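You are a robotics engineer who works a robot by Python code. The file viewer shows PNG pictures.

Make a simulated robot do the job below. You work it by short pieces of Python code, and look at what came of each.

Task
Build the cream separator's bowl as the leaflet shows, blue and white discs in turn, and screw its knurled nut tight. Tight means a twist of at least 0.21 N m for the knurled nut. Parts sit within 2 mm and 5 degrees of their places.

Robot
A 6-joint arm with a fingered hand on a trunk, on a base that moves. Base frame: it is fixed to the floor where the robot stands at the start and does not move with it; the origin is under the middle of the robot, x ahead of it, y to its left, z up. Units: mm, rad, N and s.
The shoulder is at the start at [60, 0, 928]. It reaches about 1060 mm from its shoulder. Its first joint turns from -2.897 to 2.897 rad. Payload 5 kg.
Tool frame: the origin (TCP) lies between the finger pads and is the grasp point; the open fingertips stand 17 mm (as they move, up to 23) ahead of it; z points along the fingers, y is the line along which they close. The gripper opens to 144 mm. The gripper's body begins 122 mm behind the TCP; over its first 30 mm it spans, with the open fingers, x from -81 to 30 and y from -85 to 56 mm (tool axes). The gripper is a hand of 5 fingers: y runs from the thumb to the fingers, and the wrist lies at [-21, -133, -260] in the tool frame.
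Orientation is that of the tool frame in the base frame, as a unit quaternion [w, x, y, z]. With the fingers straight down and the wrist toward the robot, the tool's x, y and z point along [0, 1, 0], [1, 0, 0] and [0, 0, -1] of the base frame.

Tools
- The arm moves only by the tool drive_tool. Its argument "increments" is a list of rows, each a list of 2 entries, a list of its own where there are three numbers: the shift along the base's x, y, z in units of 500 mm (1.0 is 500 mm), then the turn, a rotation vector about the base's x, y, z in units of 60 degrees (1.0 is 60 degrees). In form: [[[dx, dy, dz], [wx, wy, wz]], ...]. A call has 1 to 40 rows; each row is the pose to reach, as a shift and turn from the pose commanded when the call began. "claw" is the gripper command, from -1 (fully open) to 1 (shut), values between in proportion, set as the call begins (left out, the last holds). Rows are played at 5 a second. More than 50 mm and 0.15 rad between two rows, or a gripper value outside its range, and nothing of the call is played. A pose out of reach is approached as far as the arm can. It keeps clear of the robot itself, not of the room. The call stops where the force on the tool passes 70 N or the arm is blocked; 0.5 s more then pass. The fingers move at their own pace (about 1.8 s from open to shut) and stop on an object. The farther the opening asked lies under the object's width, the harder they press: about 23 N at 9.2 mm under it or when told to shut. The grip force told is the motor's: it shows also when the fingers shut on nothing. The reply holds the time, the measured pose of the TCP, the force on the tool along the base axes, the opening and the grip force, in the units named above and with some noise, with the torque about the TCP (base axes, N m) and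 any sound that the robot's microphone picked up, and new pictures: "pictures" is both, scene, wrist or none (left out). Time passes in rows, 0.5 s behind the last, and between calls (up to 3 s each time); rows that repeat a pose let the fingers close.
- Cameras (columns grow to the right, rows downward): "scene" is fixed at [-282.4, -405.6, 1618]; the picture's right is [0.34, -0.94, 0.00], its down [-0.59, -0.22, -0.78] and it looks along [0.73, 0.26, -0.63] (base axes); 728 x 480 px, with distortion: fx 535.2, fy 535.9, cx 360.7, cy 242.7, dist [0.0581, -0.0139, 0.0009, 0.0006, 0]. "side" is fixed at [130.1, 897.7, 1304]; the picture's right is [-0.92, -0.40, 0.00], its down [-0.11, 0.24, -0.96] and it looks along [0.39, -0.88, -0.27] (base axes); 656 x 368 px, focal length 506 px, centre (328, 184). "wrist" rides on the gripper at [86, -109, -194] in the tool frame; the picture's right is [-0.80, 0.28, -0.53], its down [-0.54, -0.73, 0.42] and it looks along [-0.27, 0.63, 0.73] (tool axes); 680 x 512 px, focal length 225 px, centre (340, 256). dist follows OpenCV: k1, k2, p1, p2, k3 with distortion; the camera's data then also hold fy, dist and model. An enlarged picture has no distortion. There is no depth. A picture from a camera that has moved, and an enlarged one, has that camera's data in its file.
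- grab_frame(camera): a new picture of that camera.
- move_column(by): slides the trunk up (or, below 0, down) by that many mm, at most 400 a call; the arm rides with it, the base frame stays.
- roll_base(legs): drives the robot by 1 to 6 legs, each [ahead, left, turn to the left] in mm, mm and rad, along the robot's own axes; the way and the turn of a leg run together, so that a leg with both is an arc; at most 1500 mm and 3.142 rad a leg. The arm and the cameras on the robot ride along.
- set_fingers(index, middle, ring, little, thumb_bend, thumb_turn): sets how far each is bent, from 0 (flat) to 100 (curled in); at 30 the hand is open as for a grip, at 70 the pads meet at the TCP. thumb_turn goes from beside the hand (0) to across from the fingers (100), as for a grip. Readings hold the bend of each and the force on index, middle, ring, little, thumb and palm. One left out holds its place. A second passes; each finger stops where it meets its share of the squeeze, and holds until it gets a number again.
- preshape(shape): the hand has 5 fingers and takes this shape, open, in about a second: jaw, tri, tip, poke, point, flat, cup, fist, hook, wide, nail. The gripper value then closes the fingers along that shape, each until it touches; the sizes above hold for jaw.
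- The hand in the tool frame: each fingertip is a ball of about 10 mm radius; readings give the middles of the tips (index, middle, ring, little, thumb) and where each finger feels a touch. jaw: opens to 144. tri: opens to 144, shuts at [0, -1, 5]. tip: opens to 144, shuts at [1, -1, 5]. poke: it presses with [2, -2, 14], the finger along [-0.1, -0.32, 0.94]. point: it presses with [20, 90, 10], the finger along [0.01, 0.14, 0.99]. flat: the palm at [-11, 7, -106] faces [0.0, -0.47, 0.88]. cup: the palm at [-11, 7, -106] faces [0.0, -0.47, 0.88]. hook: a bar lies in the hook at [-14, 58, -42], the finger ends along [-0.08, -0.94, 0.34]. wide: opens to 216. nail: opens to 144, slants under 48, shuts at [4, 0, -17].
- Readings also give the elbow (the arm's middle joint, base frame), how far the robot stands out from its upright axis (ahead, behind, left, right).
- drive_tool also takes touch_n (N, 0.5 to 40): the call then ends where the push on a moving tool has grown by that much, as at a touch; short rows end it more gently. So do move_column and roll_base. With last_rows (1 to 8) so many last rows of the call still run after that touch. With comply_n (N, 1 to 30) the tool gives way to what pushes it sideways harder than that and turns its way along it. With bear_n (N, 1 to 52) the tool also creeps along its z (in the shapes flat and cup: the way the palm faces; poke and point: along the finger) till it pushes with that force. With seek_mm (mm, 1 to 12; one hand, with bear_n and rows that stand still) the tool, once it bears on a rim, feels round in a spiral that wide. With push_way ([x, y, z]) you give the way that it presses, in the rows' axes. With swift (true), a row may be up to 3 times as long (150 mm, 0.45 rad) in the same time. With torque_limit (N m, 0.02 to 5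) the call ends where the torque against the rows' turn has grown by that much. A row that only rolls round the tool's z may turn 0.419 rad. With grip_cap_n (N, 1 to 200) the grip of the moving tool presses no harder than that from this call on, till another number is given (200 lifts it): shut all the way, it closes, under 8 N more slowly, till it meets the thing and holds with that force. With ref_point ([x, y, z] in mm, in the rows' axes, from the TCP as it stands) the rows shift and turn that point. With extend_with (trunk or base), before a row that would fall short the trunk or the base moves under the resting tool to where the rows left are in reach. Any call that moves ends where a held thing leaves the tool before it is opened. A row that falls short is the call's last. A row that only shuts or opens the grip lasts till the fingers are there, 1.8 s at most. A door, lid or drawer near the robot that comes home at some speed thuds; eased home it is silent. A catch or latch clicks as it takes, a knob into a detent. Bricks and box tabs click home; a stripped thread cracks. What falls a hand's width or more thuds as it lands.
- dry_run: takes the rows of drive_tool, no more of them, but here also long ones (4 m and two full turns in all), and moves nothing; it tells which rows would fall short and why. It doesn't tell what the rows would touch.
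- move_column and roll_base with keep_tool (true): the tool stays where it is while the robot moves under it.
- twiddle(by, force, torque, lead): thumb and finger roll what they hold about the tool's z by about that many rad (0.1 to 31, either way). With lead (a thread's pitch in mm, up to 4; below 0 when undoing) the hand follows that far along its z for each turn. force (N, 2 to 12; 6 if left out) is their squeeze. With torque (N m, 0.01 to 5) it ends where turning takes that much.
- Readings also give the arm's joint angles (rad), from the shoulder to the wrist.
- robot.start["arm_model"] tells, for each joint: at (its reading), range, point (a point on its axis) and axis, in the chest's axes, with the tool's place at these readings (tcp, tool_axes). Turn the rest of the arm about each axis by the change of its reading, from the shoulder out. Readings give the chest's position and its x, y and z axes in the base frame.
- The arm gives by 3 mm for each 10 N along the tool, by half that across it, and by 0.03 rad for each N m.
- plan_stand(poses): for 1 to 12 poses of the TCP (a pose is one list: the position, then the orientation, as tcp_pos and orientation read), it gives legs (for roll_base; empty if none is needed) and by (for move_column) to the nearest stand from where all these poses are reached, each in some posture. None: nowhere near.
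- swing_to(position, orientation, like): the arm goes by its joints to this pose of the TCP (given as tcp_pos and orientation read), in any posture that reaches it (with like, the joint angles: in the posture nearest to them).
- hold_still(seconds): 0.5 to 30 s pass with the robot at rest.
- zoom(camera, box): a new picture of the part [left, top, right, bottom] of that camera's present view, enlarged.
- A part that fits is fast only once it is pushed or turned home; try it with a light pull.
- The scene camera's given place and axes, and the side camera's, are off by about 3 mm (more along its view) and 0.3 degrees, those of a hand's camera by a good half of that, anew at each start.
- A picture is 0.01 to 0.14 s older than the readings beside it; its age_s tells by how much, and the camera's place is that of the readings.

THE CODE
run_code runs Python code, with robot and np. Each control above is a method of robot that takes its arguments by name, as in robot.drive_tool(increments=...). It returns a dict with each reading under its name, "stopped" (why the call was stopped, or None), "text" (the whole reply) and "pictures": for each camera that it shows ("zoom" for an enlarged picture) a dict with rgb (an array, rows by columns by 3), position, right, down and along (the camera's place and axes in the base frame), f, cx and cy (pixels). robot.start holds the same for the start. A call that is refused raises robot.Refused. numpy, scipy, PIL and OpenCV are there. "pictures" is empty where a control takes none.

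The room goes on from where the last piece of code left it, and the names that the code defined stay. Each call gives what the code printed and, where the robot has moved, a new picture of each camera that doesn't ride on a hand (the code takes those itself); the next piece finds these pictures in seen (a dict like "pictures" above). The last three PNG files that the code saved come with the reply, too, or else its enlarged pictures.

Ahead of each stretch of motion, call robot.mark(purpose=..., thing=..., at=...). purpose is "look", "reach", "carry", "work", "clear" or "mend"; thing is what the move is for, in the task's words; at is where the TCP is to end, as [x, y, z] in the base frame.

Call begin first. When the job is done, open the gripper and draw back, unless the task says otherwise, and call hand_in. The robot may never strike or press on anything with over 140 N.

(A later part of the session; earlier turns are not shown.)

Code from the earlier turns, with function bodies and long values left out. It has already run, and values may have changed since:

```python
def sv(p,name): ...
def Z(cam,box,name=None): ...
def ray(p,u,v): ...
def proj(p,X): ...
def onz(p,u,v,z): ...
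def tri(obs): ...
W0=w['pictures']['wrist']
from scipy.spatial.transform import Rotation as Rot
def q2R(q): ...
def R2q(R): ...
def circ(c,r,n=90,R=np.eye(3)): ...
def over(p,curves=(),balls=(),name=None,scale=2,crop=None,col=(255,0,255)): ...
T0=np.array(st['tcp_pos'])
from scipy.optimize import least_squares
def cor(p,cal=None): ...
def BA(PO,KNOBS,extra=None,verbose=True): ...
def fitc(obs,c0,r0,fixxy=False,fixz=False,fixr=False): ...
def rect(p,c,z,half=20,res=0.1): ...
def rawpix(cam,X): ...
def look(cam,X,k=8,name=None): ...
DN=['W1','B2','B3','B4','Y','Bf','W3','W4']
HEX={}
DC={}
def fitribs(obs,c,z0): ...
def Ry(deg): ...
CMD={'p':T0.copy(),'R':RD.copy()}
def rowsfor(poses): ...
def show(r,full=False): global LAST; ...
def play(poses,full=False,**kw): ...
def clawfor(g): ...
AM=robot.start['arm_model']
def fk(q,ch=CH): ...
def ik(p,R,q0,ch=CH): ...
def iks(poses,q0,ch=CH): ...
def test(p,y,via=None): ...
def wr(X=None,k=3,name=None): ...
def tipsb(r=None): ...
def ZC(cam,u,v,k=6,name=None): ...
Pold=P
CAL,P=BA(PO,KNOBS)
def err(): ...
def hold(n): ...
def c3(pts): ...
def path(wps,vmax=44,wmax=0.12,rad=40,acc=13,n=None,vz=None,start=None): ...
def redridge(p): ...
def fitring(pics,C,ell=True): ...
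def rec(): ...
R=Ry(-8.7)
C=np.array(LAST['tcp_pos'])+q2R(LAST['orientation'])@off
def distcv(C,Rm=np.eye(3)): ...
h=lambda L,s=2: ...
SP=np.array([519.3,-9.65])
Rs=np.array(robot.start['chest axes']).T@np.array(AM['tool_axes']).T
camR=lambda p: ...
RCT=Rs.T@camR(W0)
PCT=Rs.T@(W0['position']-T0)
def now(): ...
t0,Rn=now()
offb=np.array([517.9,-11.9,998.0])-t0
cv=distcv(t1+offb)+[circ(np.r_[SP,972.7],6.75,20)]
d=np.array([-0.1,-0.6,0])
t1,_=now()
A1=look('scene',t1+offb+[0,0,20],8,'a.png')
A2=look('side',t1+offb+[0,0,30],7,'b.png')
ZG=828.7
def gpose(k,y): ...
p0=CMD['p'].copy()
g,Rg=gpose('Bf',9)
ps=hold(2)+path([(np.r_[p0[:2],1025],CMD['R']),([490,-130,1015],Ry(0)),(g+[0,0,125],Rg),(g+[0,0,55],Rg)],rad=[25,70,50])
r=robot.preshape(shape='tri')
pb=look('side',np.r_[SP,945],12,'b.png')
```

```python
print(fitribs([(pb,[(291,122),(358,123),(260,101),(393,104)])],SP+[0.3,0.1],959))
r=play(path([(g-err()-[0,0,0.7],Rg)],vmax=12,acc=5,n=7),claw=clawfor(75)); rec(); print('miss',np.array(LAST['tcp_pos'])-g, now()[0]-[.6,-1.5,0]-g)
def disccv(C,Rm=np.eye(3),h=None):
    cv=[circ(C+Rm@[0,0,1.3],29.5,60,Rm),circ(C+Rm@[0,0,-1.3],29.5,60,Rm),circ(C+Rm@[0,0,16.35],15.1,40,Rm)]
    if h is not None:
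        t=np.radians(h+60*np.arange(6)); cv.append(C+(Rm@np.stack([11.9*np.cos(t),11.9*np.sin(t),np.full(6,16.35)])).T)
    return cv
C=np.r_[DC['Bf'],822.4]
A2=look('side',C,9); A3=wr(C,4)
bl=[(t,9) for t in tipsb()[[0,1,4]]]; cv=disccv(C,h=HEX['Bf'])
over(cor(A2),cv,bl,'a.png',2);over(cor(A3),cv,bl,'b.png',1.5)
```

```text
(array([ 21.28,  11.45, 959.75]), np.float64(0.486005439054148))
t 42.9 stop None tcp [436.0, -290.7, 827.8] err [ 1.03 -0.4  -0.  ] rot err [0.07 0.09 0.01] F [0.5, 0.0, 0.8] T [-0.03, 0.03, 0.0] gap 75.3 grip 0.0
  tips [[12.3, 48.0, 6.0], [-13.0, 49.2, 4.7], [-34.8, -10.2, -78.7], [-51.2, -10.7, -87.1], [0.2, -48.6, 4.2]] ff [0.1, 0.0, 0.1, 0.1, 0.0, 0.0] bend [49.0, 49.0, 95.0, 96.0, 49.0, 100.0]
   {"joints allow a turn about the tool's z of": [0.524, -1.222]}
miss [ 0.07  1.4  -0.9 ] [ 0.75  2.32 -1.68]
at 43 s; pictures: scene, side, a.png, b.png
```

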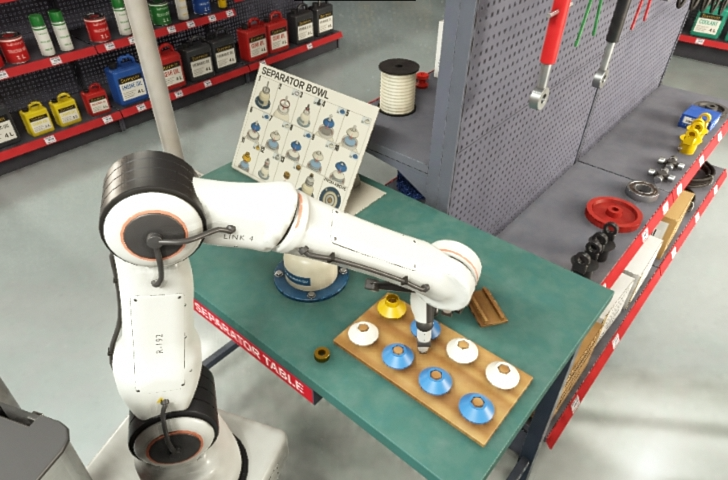

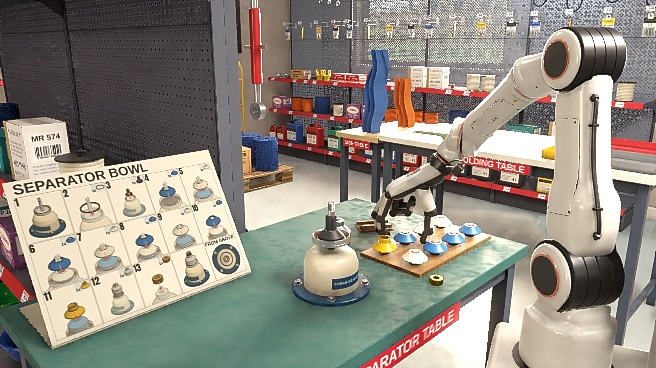

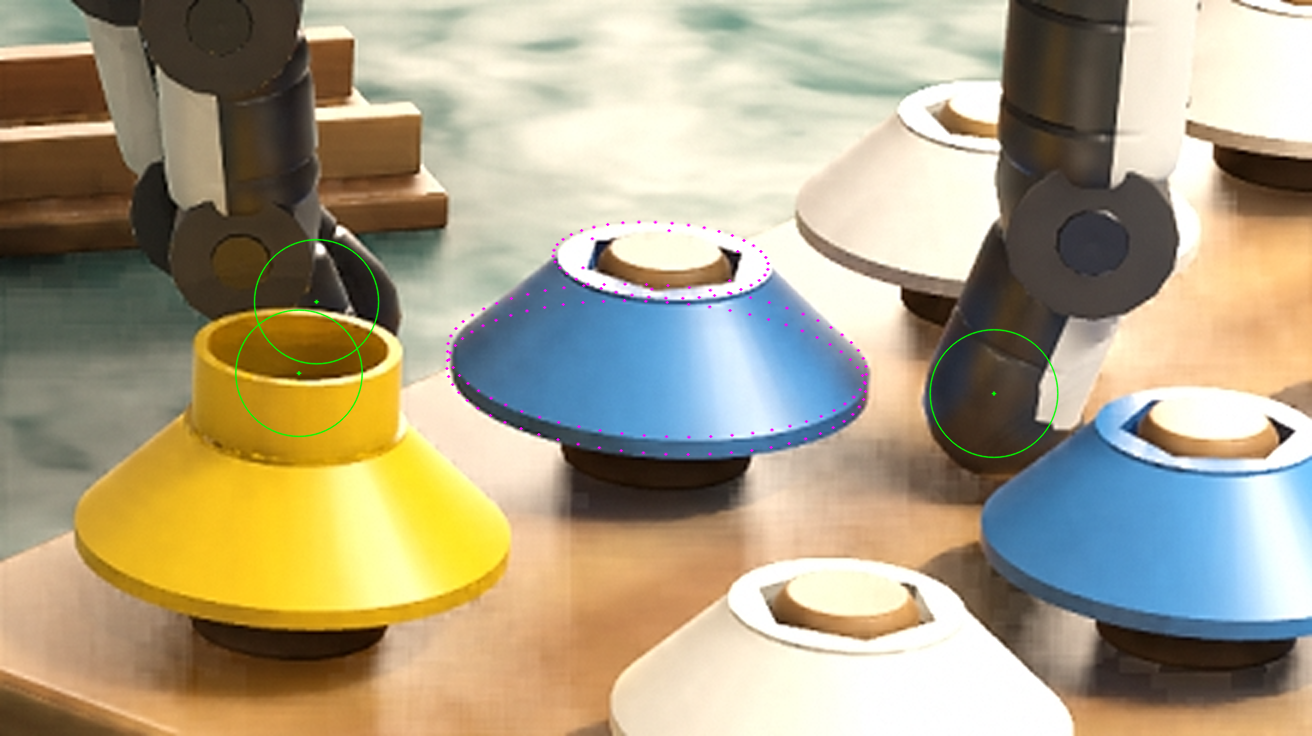

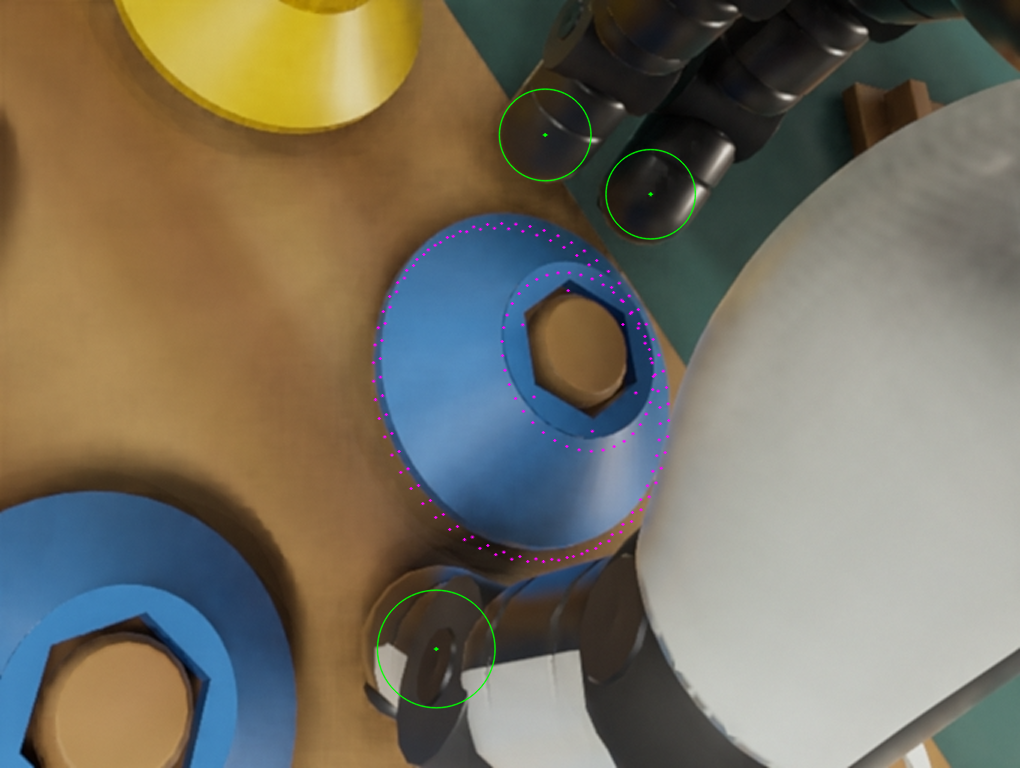

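```python
r=play(hold(1),claw=1,grip_cap_n=8); rec()
tc=[LAST['touch'][i] for i in(0,1,4)]; print(c3(tc))
A2=look('side',C,9); A3=wr(C,4)
bl=[(t,9) for t in tipsb()[[0,1,4]]]
over(cor(A2),cv,bl,'a.png',1.5);over(cor(A3),cv,bl,'b.png',1.5)
```

```text
t 44.4 stop None tcp [436.0, -290.7, 828.2] err [ 1.03 -0.4   0.4 ] rot err [0.07 0.09 0.01] F [0.3, 0.3, 1.4] T [-0.04, 0.0, 0.0] gap 51.3 grip 8.0
  tips [[12.0, 35.1, 6.1], [-13.3, 34.9, 5.8], [-34.8, -9.9, -80.6], [-51.0, -10.1, -90.5], [0.1, -39.0, 3.5]] ff [1.8, 2.7, 0.0, 0.0, 4.9, 0.1] bend [56.0, 56.0, 96.0, 97.0, 55.0, 100.0]
   {'mean force': [-0.19, 0.02, 0.28], 'touch': [[10.5, 25.6, 6.9], [-11.2, 27.0, 6.3], None, None, [-0.7, -30.6, 4.0]], "joints allow a turn about the tool's z of": [0.524, -1.222]}
(array([-2.12, -1.1 ]), np.float64(29.532625999632735))
at 44 s; pictures: scene, side, a.png, b.png
```

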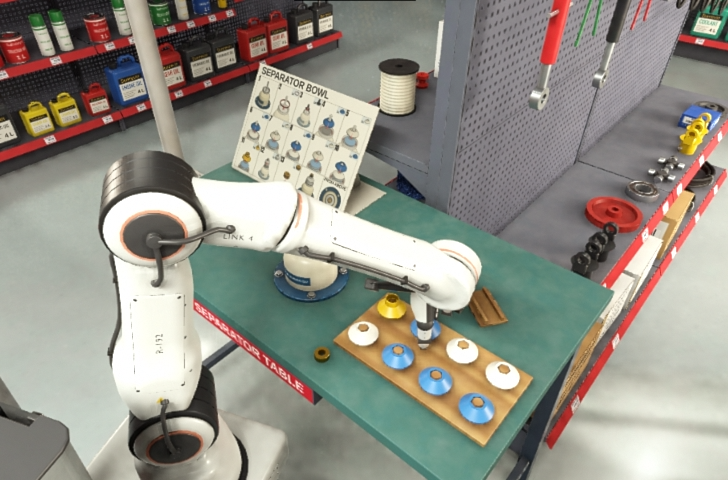

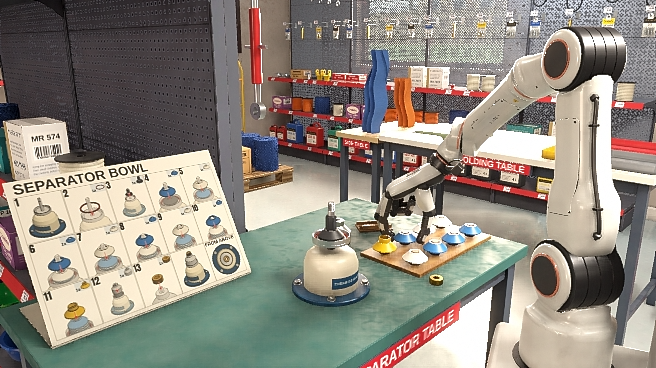

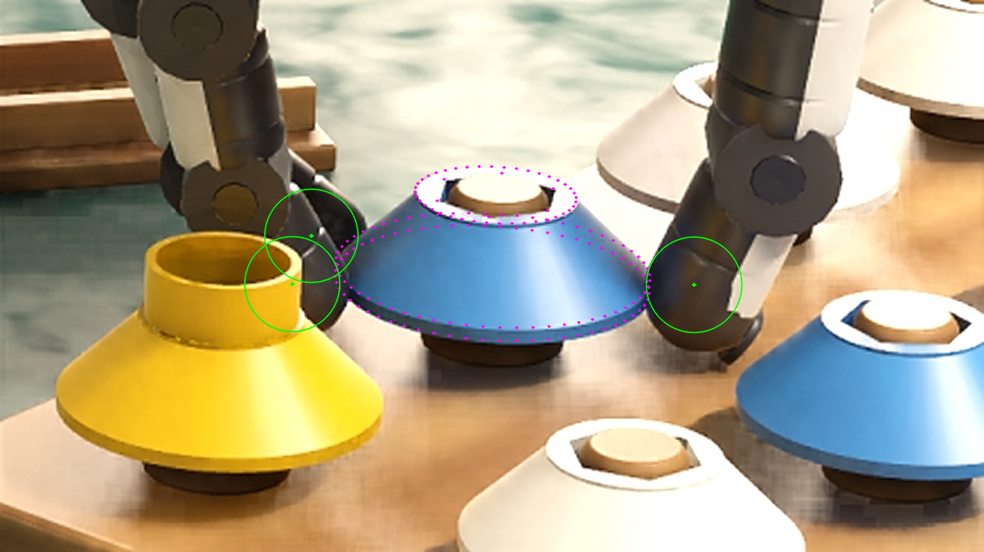

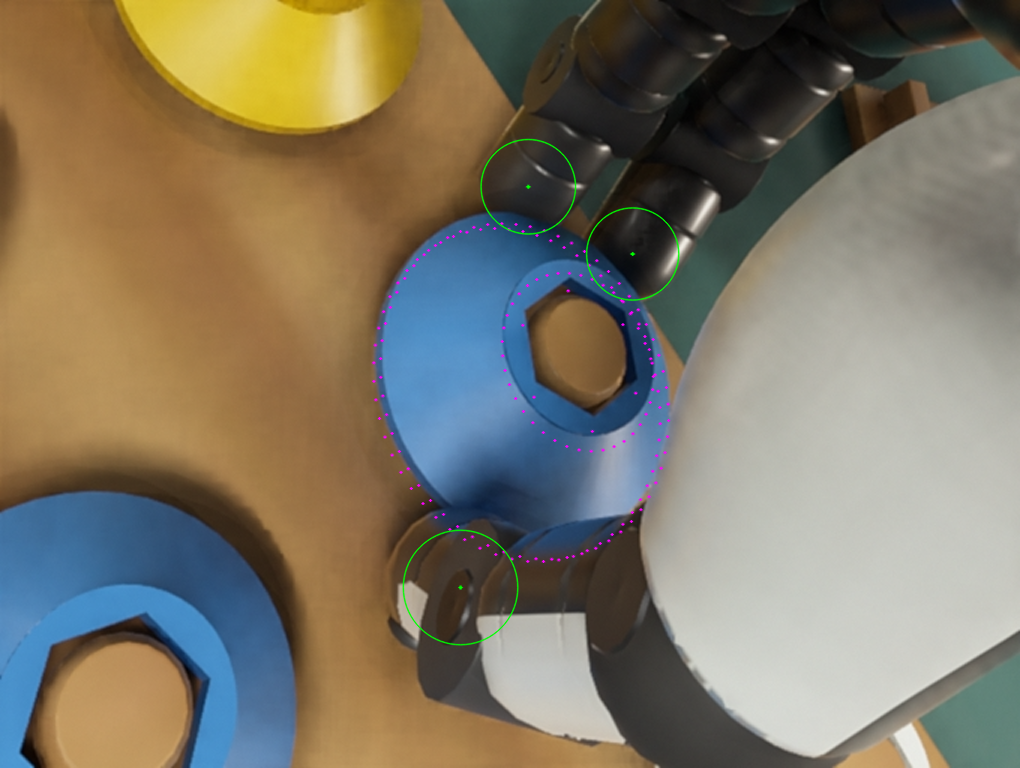

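```python
H=21.3
def wrap60(a): return (a+30)%60-30
off=np.array([-1.0,-1.2,5.7])
yp=9+wrap60(H-HEX['Bf']); R=Ry(yp); print(yp)
tgt=np.r_[SP,982]-R@off
robot.mark(purpose='carry',thing='first blue disc',at=[float(tgt[0]),float(tgt[1]),938.])
p0=CMD['p'].copy()
ps=path([(p0+[0,0,110],Rg),([495,-95,1030],R),(np.r_[tgt[:2],1030],R),(tgt-[0.3,-0.5,0.5],R)],rad=[70,70,24],vz=14)
print(len(ps),robot.dry_run(increments=rowsfor(ps))['text'])
r=play(ps); rec()
t0,Rn=now(); C=t0-[.6,-1.5,0]+Rn@off; print(C,c3([LAST['touch'][i] for i in(0,1,4)]))
A1=look('scene',C+[0,0,-8],9); A2=look('side',C+[0,0,-5],8); A3=wr(C,5)
cv=disccv(C,h=H)
over(cor(A1),cv,[],'a.png',2);over(cor(A2),cv,[],'b.png',2);over(cor(A3),cv,[],'c.png',2)
```

```text
-9.04787328791555
16 every row is in reach
fingertips at the last pose, as now bent (base frame): [[557.0, -3.0, 981.0], [553.0, -27.0, 981.0], [506.0, -42.0, 1068.0], [502.0, -58.0, 1077.0], [482.0, -3.0, 983.0]]
t 48.0 stop None tcp [521.2, -7.1, 987.1] err [ 0.86  1.25 -0.1 ] rot err [ 0.15 -0.17  0.29] F [-0.4, 0.6, 0.0] T [0.0, 0.02, -0.03] gap 50.1 grip 7.3
  tips [[13.3, 33.3, 5.3], [-13.2, 34.0, 6.0], [-36.9, -5.9, -93.4], [-52.1, -7.5, -100.3], [0.1, -39.0, 3.5]] ff [3.2, 4.9, 0.0, 0.1, 8.1, 0.1] bend [57.0, 57.0, 100.0, 100.0, 55.0, 100.0]
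   {'touch': [[10.1, 25.8, 6.8], [-11.2, 25.5, 6.4], None, None, [-0.1, -29.0, 3.9]], "joints allow a turn about the tool's z of": [2.443, -2.094]}
[520.08  -7.11 980.57] (array([-0.18, -0.64]), np.float64(28.36423113905869))
at 48 s; pictures: scene, side, a.png, b.png, c.png
```

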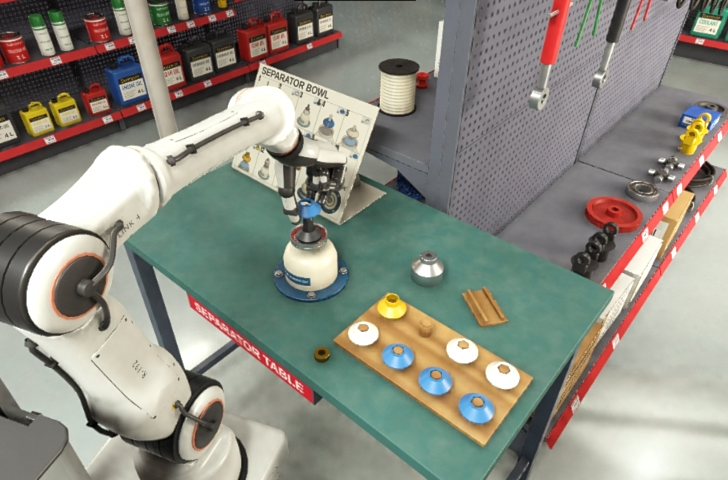

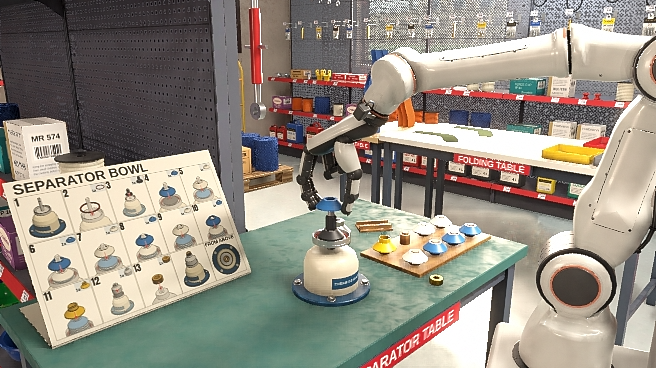

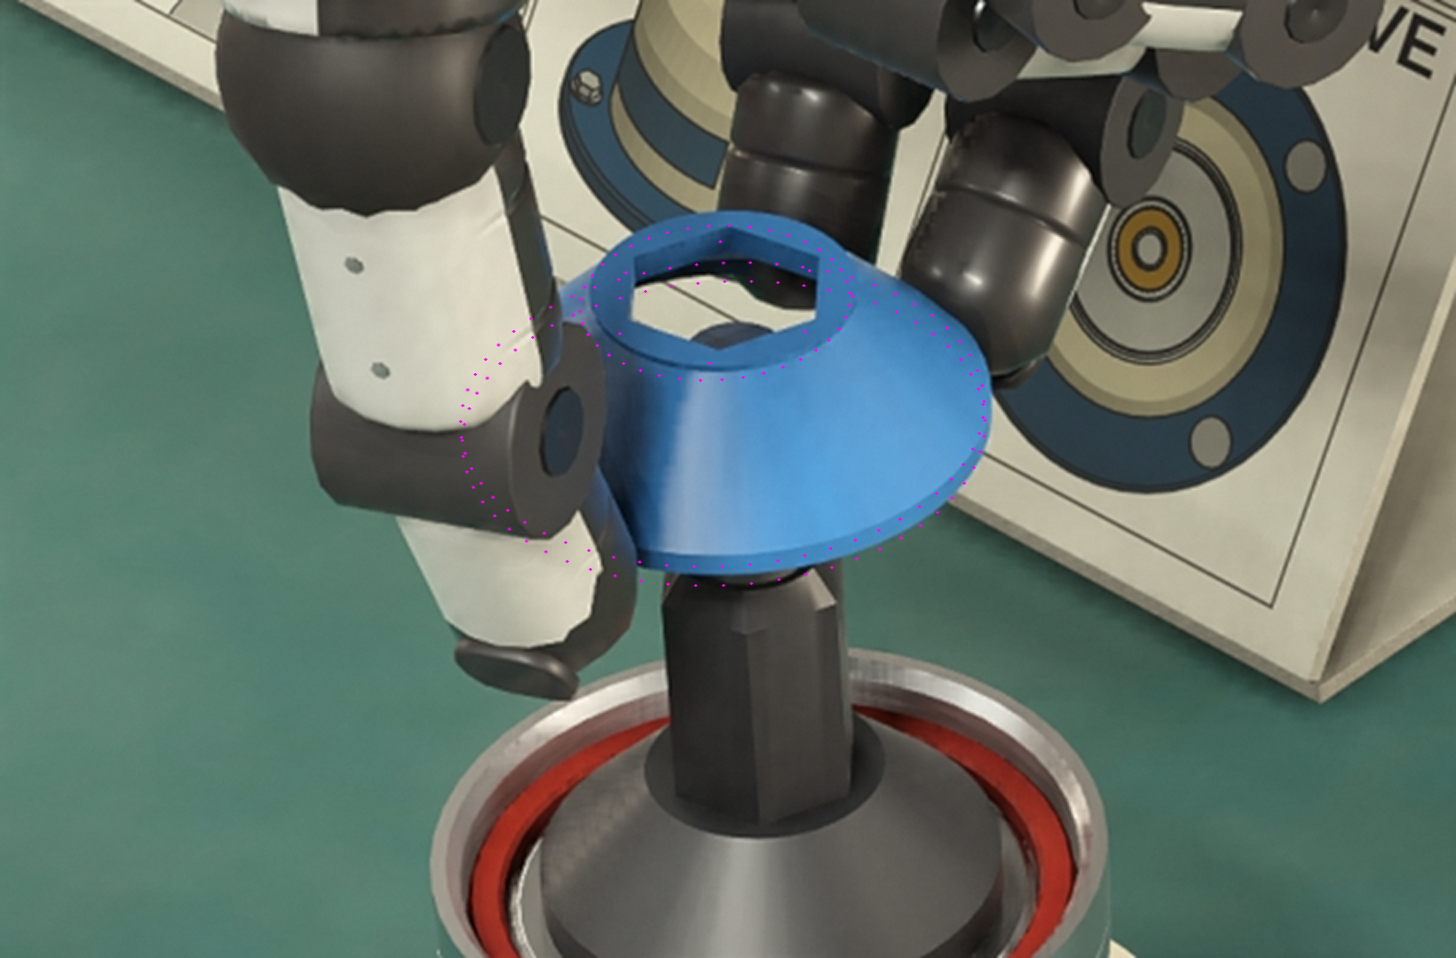

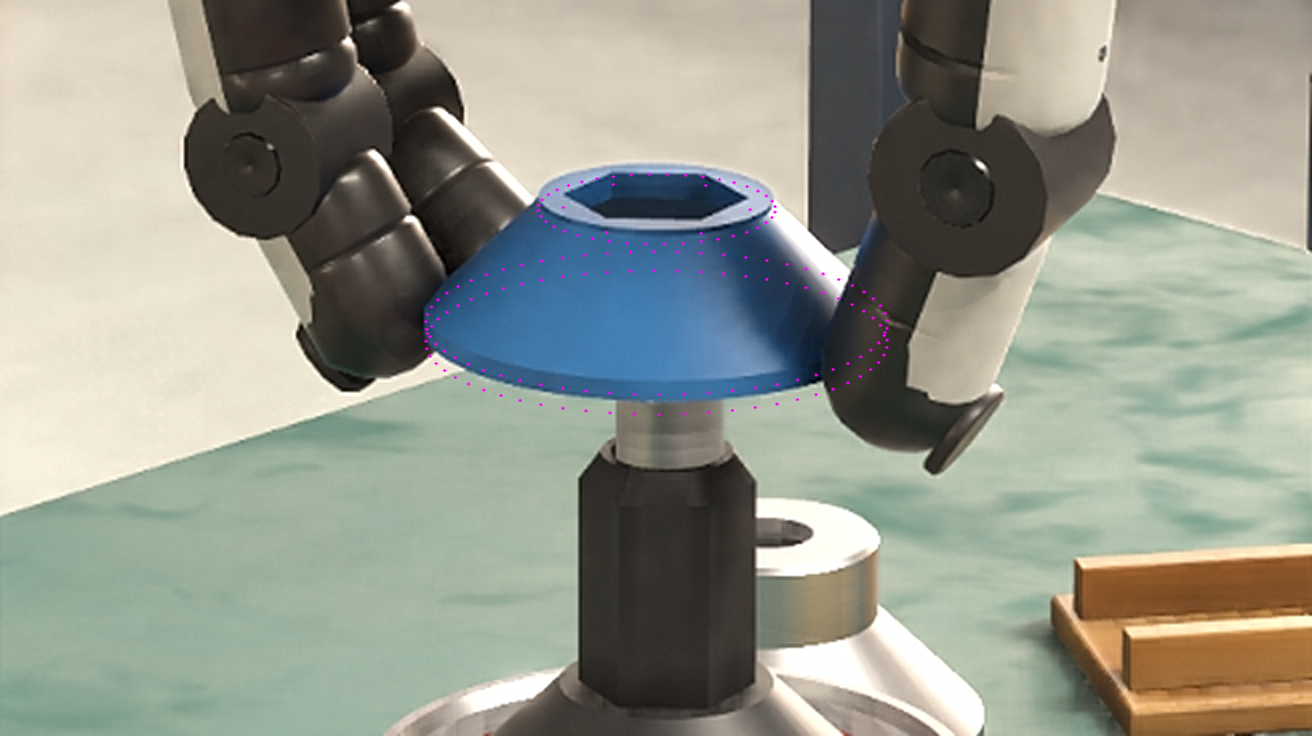

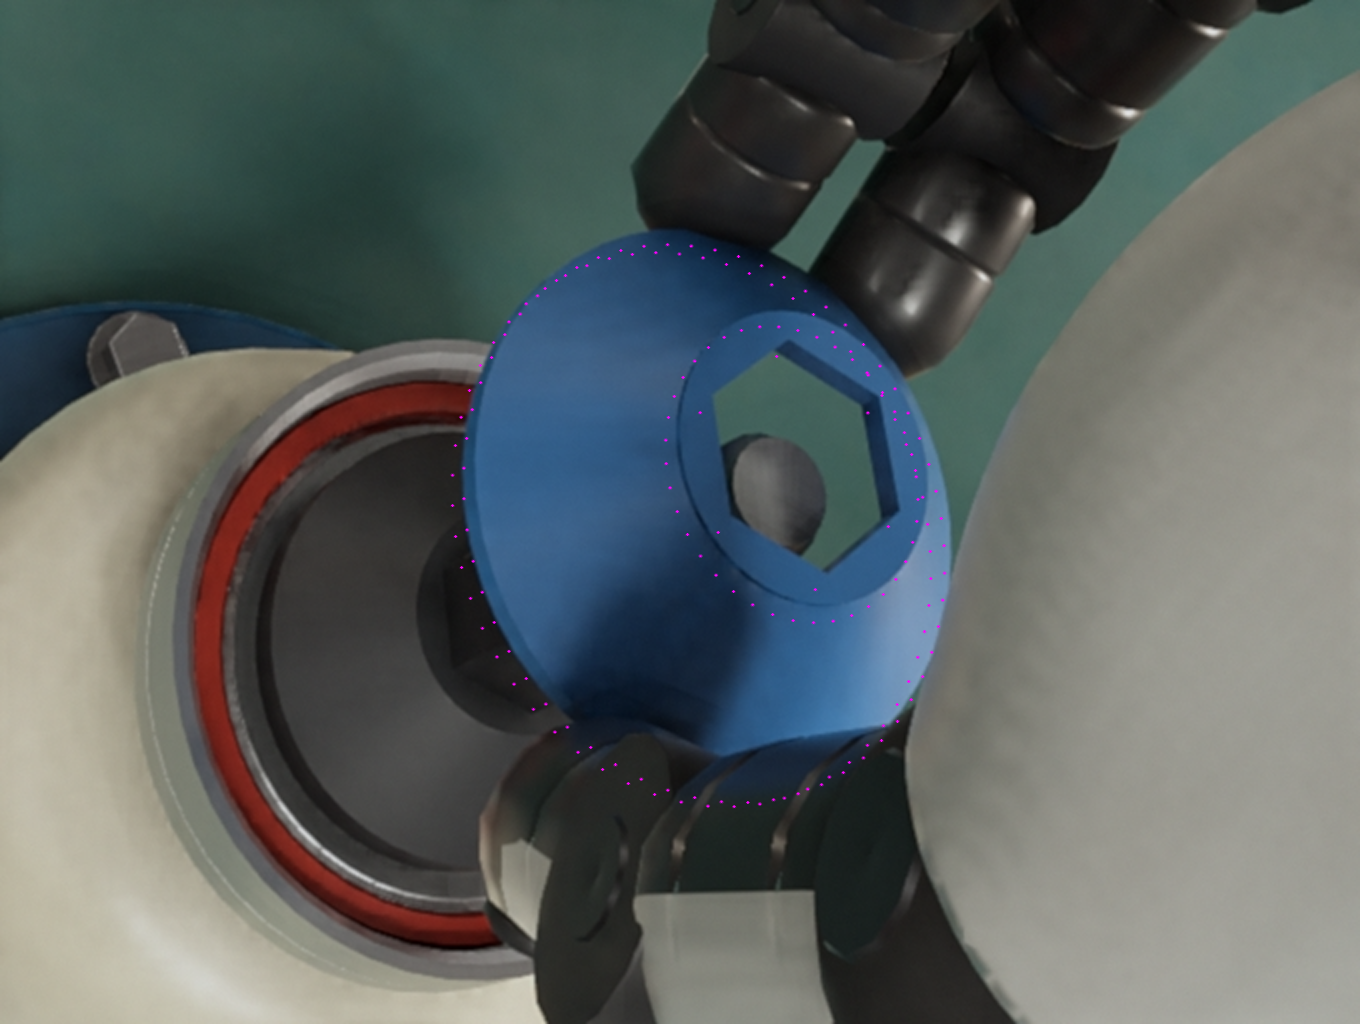

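```python
def hexpts(x):
    Rm=Rot.from_rotvec(np.radians([x[4],x[5],0])).as_matrix(); t=np.radians(x[3]+60*np.arange(6))
    return x[:3]+(Rm@np.stack([11.9*np.cos(t),11.9*np.sin(t),0*t])).T
def fithex(obs,C,h0):
    def res(x):
        V=hexpts(x); out=[]
        for p,pts in obs:
            q=cor(p); uv=proj(q,V); s=((x[:3]-q['position'])@q['along'])/q['f']
            sh=np.mean(pts,0)-uv.mean(0) if len(pts)==6 else 0
            for w in pts: out+=list((uv[np.argmin(np.linalg.norm(uv+sh-w,axis=1))]-w)*s)
        return np.r_[out,x[4:]*0.01]
    s=least_squares(res,np.r_[C+[0,0,16.35],h0,0,0]); return s.x,round(float(np.sqrt(np.mean(s.fun**2))),2)
o1=(A1,h([(729,227),(819,258),(815,319),(719,350),(631,319),(635,257)])); o2=(A2,h([(612,174),(706,175),(749,196),(701,219),(604,218),(563,195)]))
o3=(A3,h([(787,339),(879,399),(900,511),(826,572),(731,511),(713,397)]))
x,e=fithex([o1,o2],C,H); print(x,e); print(fithex([o1,o2,o3],C,H))
print('wrist pred',proj(cor(A3),hexpts(x))*2)
print(fitribs([(A1,h([(745,631),(828,607),(664,606)])),(A2,h([(623,505),(714,506),(579,479),(757,481)]))],SP+[0.1,0],959))
print('cone top',fitc([(A1,h([(644,762),(885,758),(764,838)])),(A2,h([(560,688),(775,688),(667,722)]))],np.r_[SP,932],13.9))
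```

```text
[520.72  -8.04 998.43  21.4    1.11   0.39] 0.15
(array([521.12,  -7.71, 998.32,  21.18,   1.01,   0.41]), 0.37)
wrist pred [[792.95 349.59]
 [718.14 405.39]
 [736.67 525.14]
 [832.69 583.01]
 [903.88 520.53]
 [882.83 406.78]]
(array([-39.37,  11.14, 959.77]), np.float64(1.309732530820413))
cone top (array([519.6 ,  -9.4 , 932.14]), np.float64(14.04), 0.17)
at 48 s; pictures: none, as the robot has not moved
```

```python
STEM=np.array([519.55,-9.45])
def slide(d,dz,R,touch=3,step=5.):
    p0=CMD['p'].copy(); d=np.r_[d,0]
    zs=[2.]+list(np.arange(5,dz-1.5,step))+[dz]
    ps=[(p0+d*(0.7 if i==0 else 1)+[0,0,-z],R) for i,z in enumerate(zs)]
    r=play(ps,touch_n=touch); rec(); return r
top0=x[:3].copy(); t0=now()[0]
r=slide(STEM-x[:2],48.5,R)
t1=now()[0]; Ct=top0+t1-t0; print('disc top',Ct)
A1=look('scene',np.r_[SP,940],9,'a.png'); A2=look('side',np.r_[SP,942],8,'b.png')
```

```text
t 50.6 stop None tcp [520.7, -11.0, 939.0] err [ 1.52 -1.24  0.3 ] rot err [ 0.31 -0.19  0.29] F [-0.3, 0.1, -0.1] T [0.01, -0.04, 0.0] gap 51.0 grip 8.1
  tips [[12.7, 34.0, 4.7], [-13.2, 34.0, 6.0], [-36.9, -5.9, -93.4], [-52.1, -7.5, -100.3], [1.8, -39.3, 4.0]] ff [4.1, 5.0, 0.0, 0.1, 8.5, 0.0] bend [57.0, 57.0, 100.0, 100.0, 55.0, 100.0]
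   {'touch': [[11.2, 26.4, 6.0], [-10.3, 26.4, 5.9], None, None, [-0.3, -29.5, 4.2]], "joints allow a turn about the tool's z of": [3.84, -2.094]}
disc top [519.93 -12.62 948.92]
at 51 s; pictures: scene, side, a.png, b.png
```

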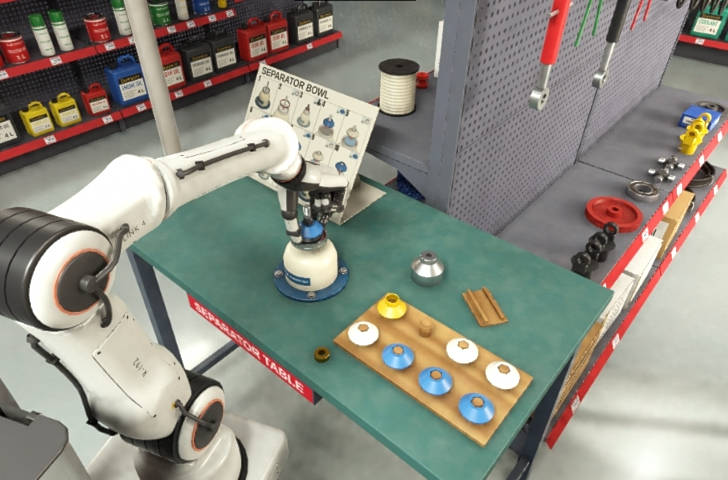

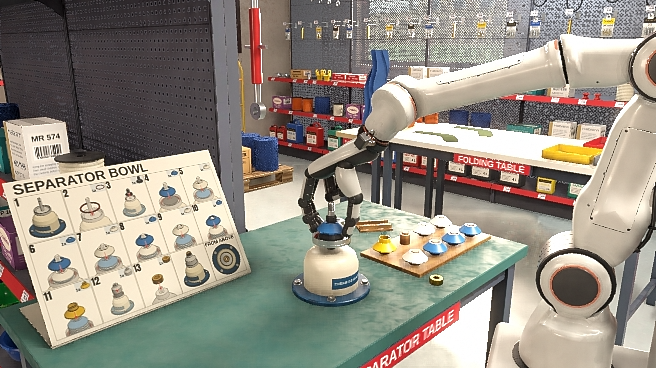

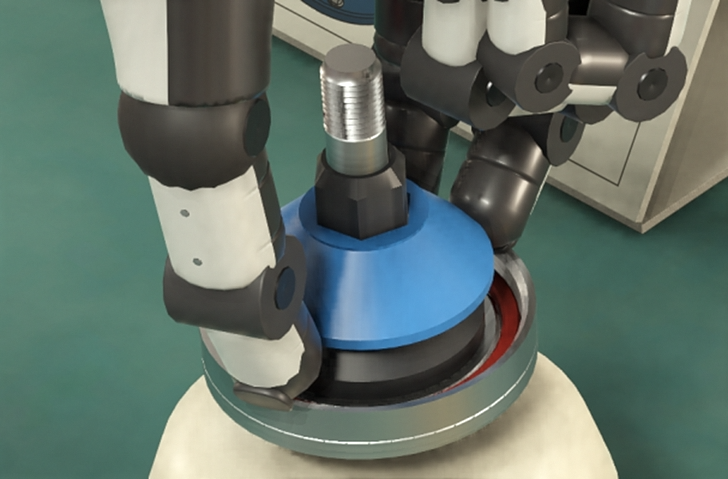

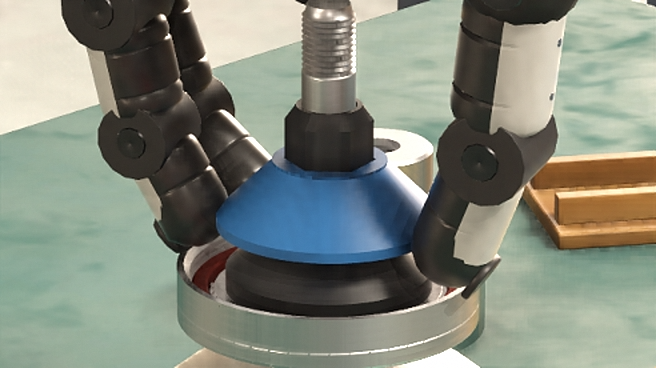

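```python
robot.mark(purpose='clear',thing='first blue disc',at=[521.,-10.,1020.])
r=play(hold(1),claw=clawfor(75)); rec()
A1=look('scene',np.r_[SP,935],10); A2=look('side',np.r_[SP,937],9)
cv=disccv(np.r_[STEM,935.5-16.35],h=H)
over(cor(A1),cv,[],'a.png',1.5);over(cor(A2),cv,[],'b.png',1.5)
```

```text
t 52.3 stop None tcp [520.6, -11.0, 939.0] err [ 1.42 -1.24  0.3 ] rot err [ 0.16 -0.01  0.29] F [0.0, 0.7, -0.1] T [0.0, -0.05, -0.03] gap 75.2 grip 0.2
  tips [[11.2, 47.3, 6.6], [-12.3, 48.5, 5.7], [-36.6, -9.3, -80.1], [-51.2, -11.7, -88.2], [-0.1, -50.2, 4.4]] ff [0.1, 0.1, 0.0, 0.0, 0.1, 0.0] bend [49.0, 49.0, 96.0, 96.0, 49.0, 100.0]
   {'mean force': [0.09, 0.15, 0.15], "joints allow a turn about the tool's z of": [3.84, -2.094]}
at 52 s; pictures: scene, side, a.png, b.png
```

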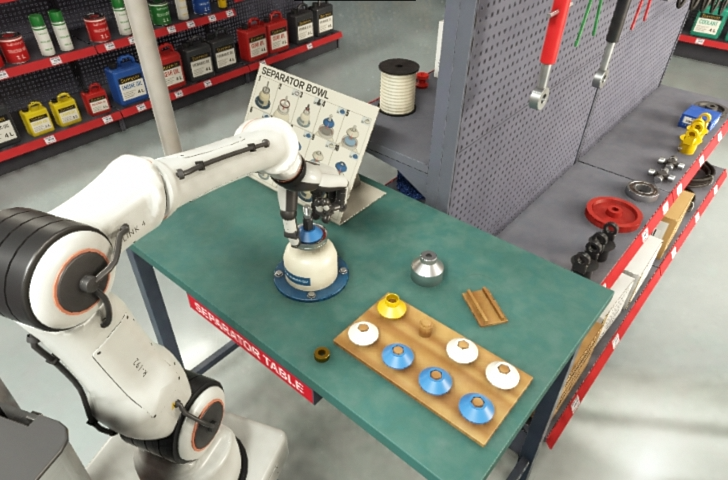

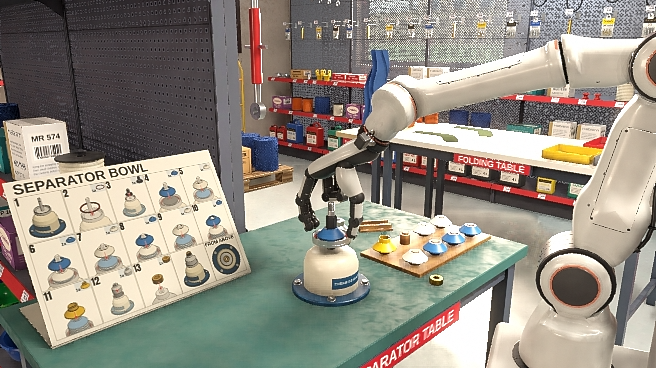

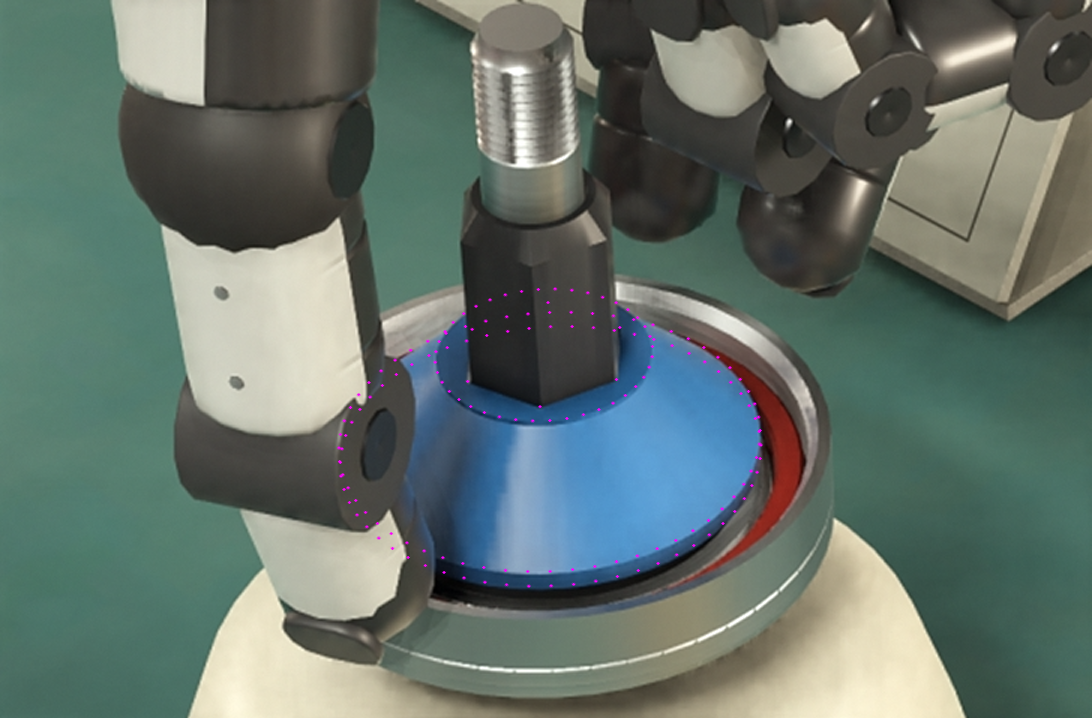

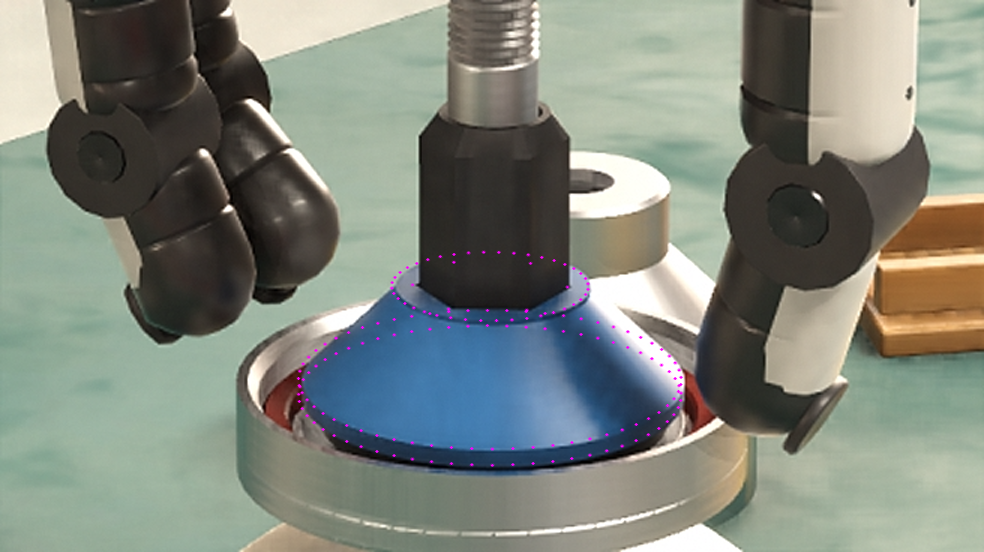

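```python
print(fitribs([(A1,h([(533,265),(601,242),(466,242)],1.5)),(A2,h([(458,158),(530,158),(420,135),(570,137)],1.5))],STEM,959.7))
EM=np.array([1.1,-0.6,0.2])
def reach(k,y,name,via=None,dry=False):
    g,Rg=gpose(k,y); p0=CMD['p'].copy(); gc=g-EM
    y0=np.degrees(np.arctan2(CMD['R'][1,1],CMD['R'][0,1]))
    u=gc[:2]-p0[:2]; u/=np.linalg.norm(u)
    v=via if via is not None else np.r_[p0[:2]+u*110,1015]
    ps=path([(np.r_[p0[:2],1026],CMD['R']),(v,Ry(y0+(y-y0)*.55)),(gc+[0,0,95],Rg),(gc,Rg)],rad=[24,70,50],vz=30)
    d=robot.dry_run(increments=rowsfor(ps))['text'].split('\n')[0]; print(len(ps),d)
    if dry or not d.startswith('every'): return None
    robot.mark(purpose='reach',thing=name,at=list(map(float,g)))
    r=play(ps,claw=clawfor(75)); rec(); m=np.array(LAST['tcp_pos'])-g; print('miss',m,now()[0]-[.6,-1.5,0]-g)
    return m
m=reach('W3',-20,'first white disc')
if m is not None:
    C=np.r_[DC['W3'],822.4]; A2=look('side',C,9); A3=wr(C,4)
    bl=[(t,9) for t in tipsb()[[0,1,4]]]; cv=disccv(C,h=HEX['W3'])
    over(cor(A2),cv,bl,'a.png',1.5);over(cor(A3),cv,bl,'b.png',1.5)
```

```text
(array([ 23.67,  11.09, 959.53]), np.float64(2.0607905885216287))
19 every row is in reach
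t 56.9 stop None tcp [404.3, -370.9, 830.3] err [-0.28 -0.28  1.8 ] rot err [ 0.07 -0.09 -0.04] F [0.1, -0.1, 0.5] T [0.02, -0.01, -0.02] gap 75.2 grip 0.2
  tips [[11.2, 47.3, 6.6], [-11.9, 48.3, 5.3], [-35.6, -9.3, -78.8], [-51.2, -11.7, -88.2], [-0.1, -50.2, 4.4]] ff [0.0, 0.0, 0.0, 0.0, 0.1, 0.0] bend [49.0, 49.0, 95.0, 96.0, 49.0, 100.0]
   {"joints allow a turn about the tool's z of": [0.175, -1.571]}
miss [-1.38  0.32  1.6 ] [-2.21 -0.06  0.17]
at 57 s; pictures: scene, side, a.png, b.png
```

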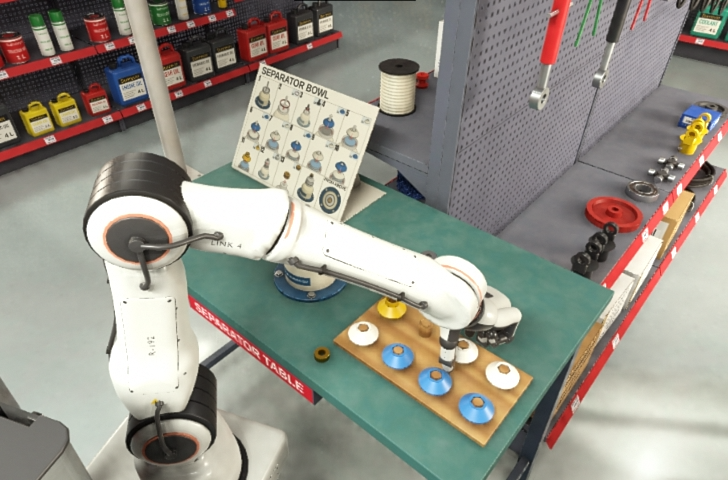

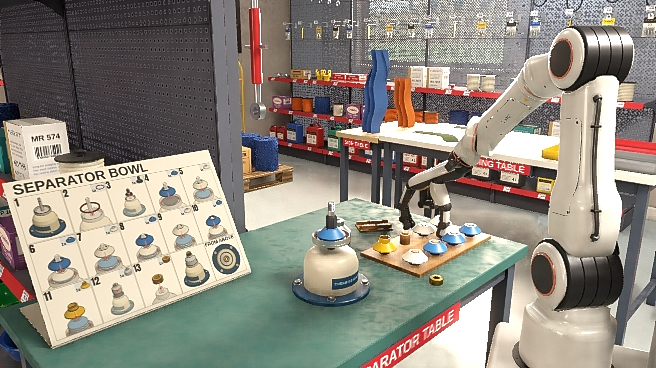

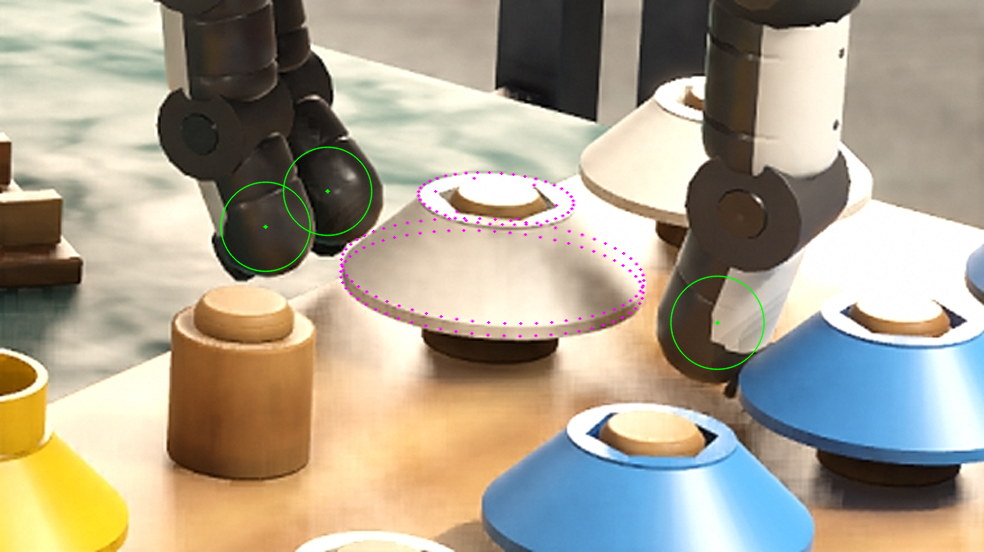

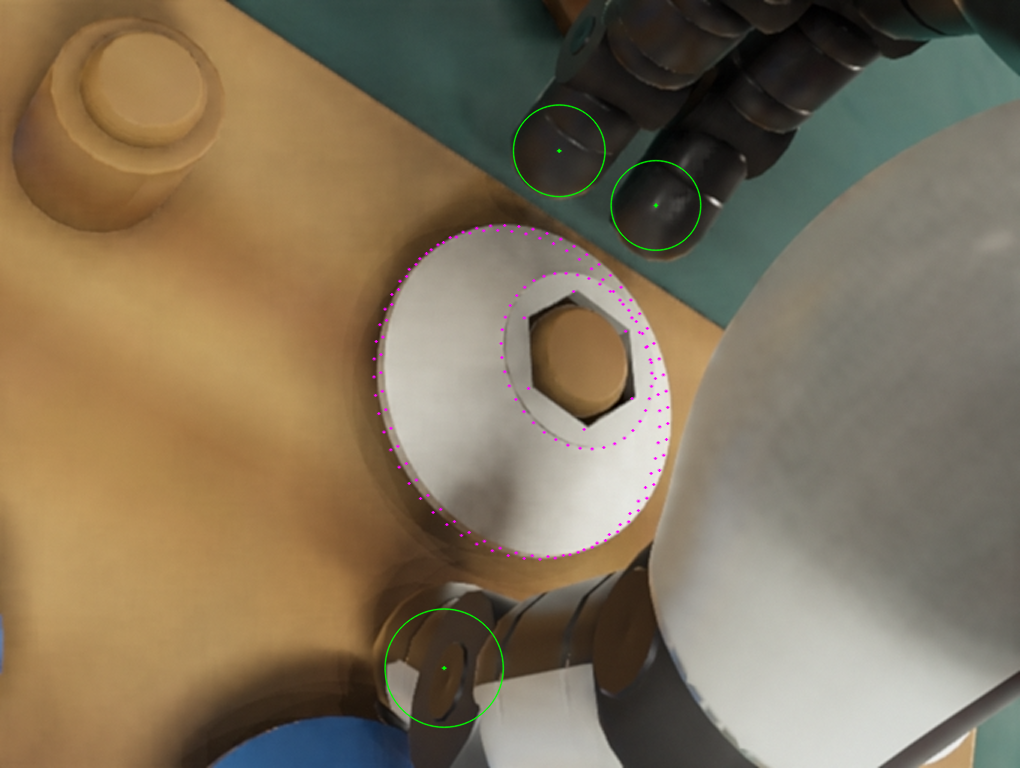

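```python
def grip(m):
    d=-np.array(m)*0.7; d[abs(d)<0.6]=0
    r=play([(CMD['p']+d,CMD['R'])],claw=1,grip_cap_n=8); rec()
    tc=[LAST['touch'][i] for i in(0,1,4)]
    ok=all(t is not None for t in tc) and 46<r['finger_gap']<57
    print('held' if ok else 'NOT HELD WELL', c3(tc) if ok else tc); return ok
def yawnow(): return np.degrees(np.arctan2(CMD['R'][1,1],CMD['R'][0,1]))
def carry(k,name,zend,yp=None,via=None,zh=982):
    global R,C,A1,A2,A3,t0
    yg=yawnow(); Rg=CMD['R']
    if yp is None: yp=-5+wrap60(yg+H-HEX[k]+5)
    R=Ry(yp); print('yaw',yg,'->',yp)
    off=np.array([-0.7,-0.6,5.5]); tgt=np.r_[STEM,zh]-R@off-EM; p0=CMD['p'].copy()
    u=p0[:2]-tgt[:2]; u/=np.linalg.norm(u)
    v=via if via is not None else np.r_[tgt[:2]+u*90,1030]
    ps=path([(p0+[0,0,110],Rg),(v,Ry(yp+(yg-yp)*.2)),(np.r_[tgt[:2],1030],R),(tgt,R)],rad=[70,70,24],vz=14)
    d=robot.dry_run(increments=rowsfor(ps))['text'].split('\n')[0]; print(len(ps),d)
    if not d.startswith('every'): return False
    robot.mark(purpose='carry',thing=name,at=[float(tgt[0]),float(tgt[1]),float(zend)])
    r=play(ps); rec()
    t0,Rn=now(); C=np.array(LAST['tcp_pos'])+Rn@off; print('C',C)
    A1=look('scene',C+[0,0,0],12); A2=look('side',C+[0,0,0],11); A3=wr(C,5)
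    cv=[disccv(C,h=H)[3]]
    over(cor(A1),cv,[],'a.png',1.5);over(cor(A2),cv,[],'b.png',1.5);over(cor(A3),cv,[],'c.png',1.)
    return True
H=22.0
if grip(m): carry('W3','first white disc',939)
```

```text
t 57.6 stop None tcp [404.5, -369.9, 828.0] err [-1.04  0.72  0.62] rot err [ 0.07 -0.09 -0.04] F [-0.5, 1.0, -0.3] T [-0.01, 0.0, 0.0] gap 62.1 grip 0.0
  tips [[12.3, 39.2, 5.6], [-12.2, 39.5, 5.4], [-35.6, -9.3, -78.8], [-51.2, -11.7, -88.2], [0.9, -43.7, 4.2]] ff [0.0, 0.1, 0.1, 0.0, 0.0, 0.0] bend [54.0, 53.0, 95.0, 96.0, 52.0, 100.0]
   {"joints allow a turn about the tool's z of": [0.175, -1.571]}
Traceback (most recent call last):
  File "code47", line 28, in <module>
    if grip(m): carry('W3','first white disc',939)
       ~~~~^^^
  File "code47", line 5, in grip
    tc=[LAST['touch'][i] for i in(0,1,4)]
        ~~~~^^^^^^^^^
KeyError: 'touch'
at 58 s; pictures: scene, side
```

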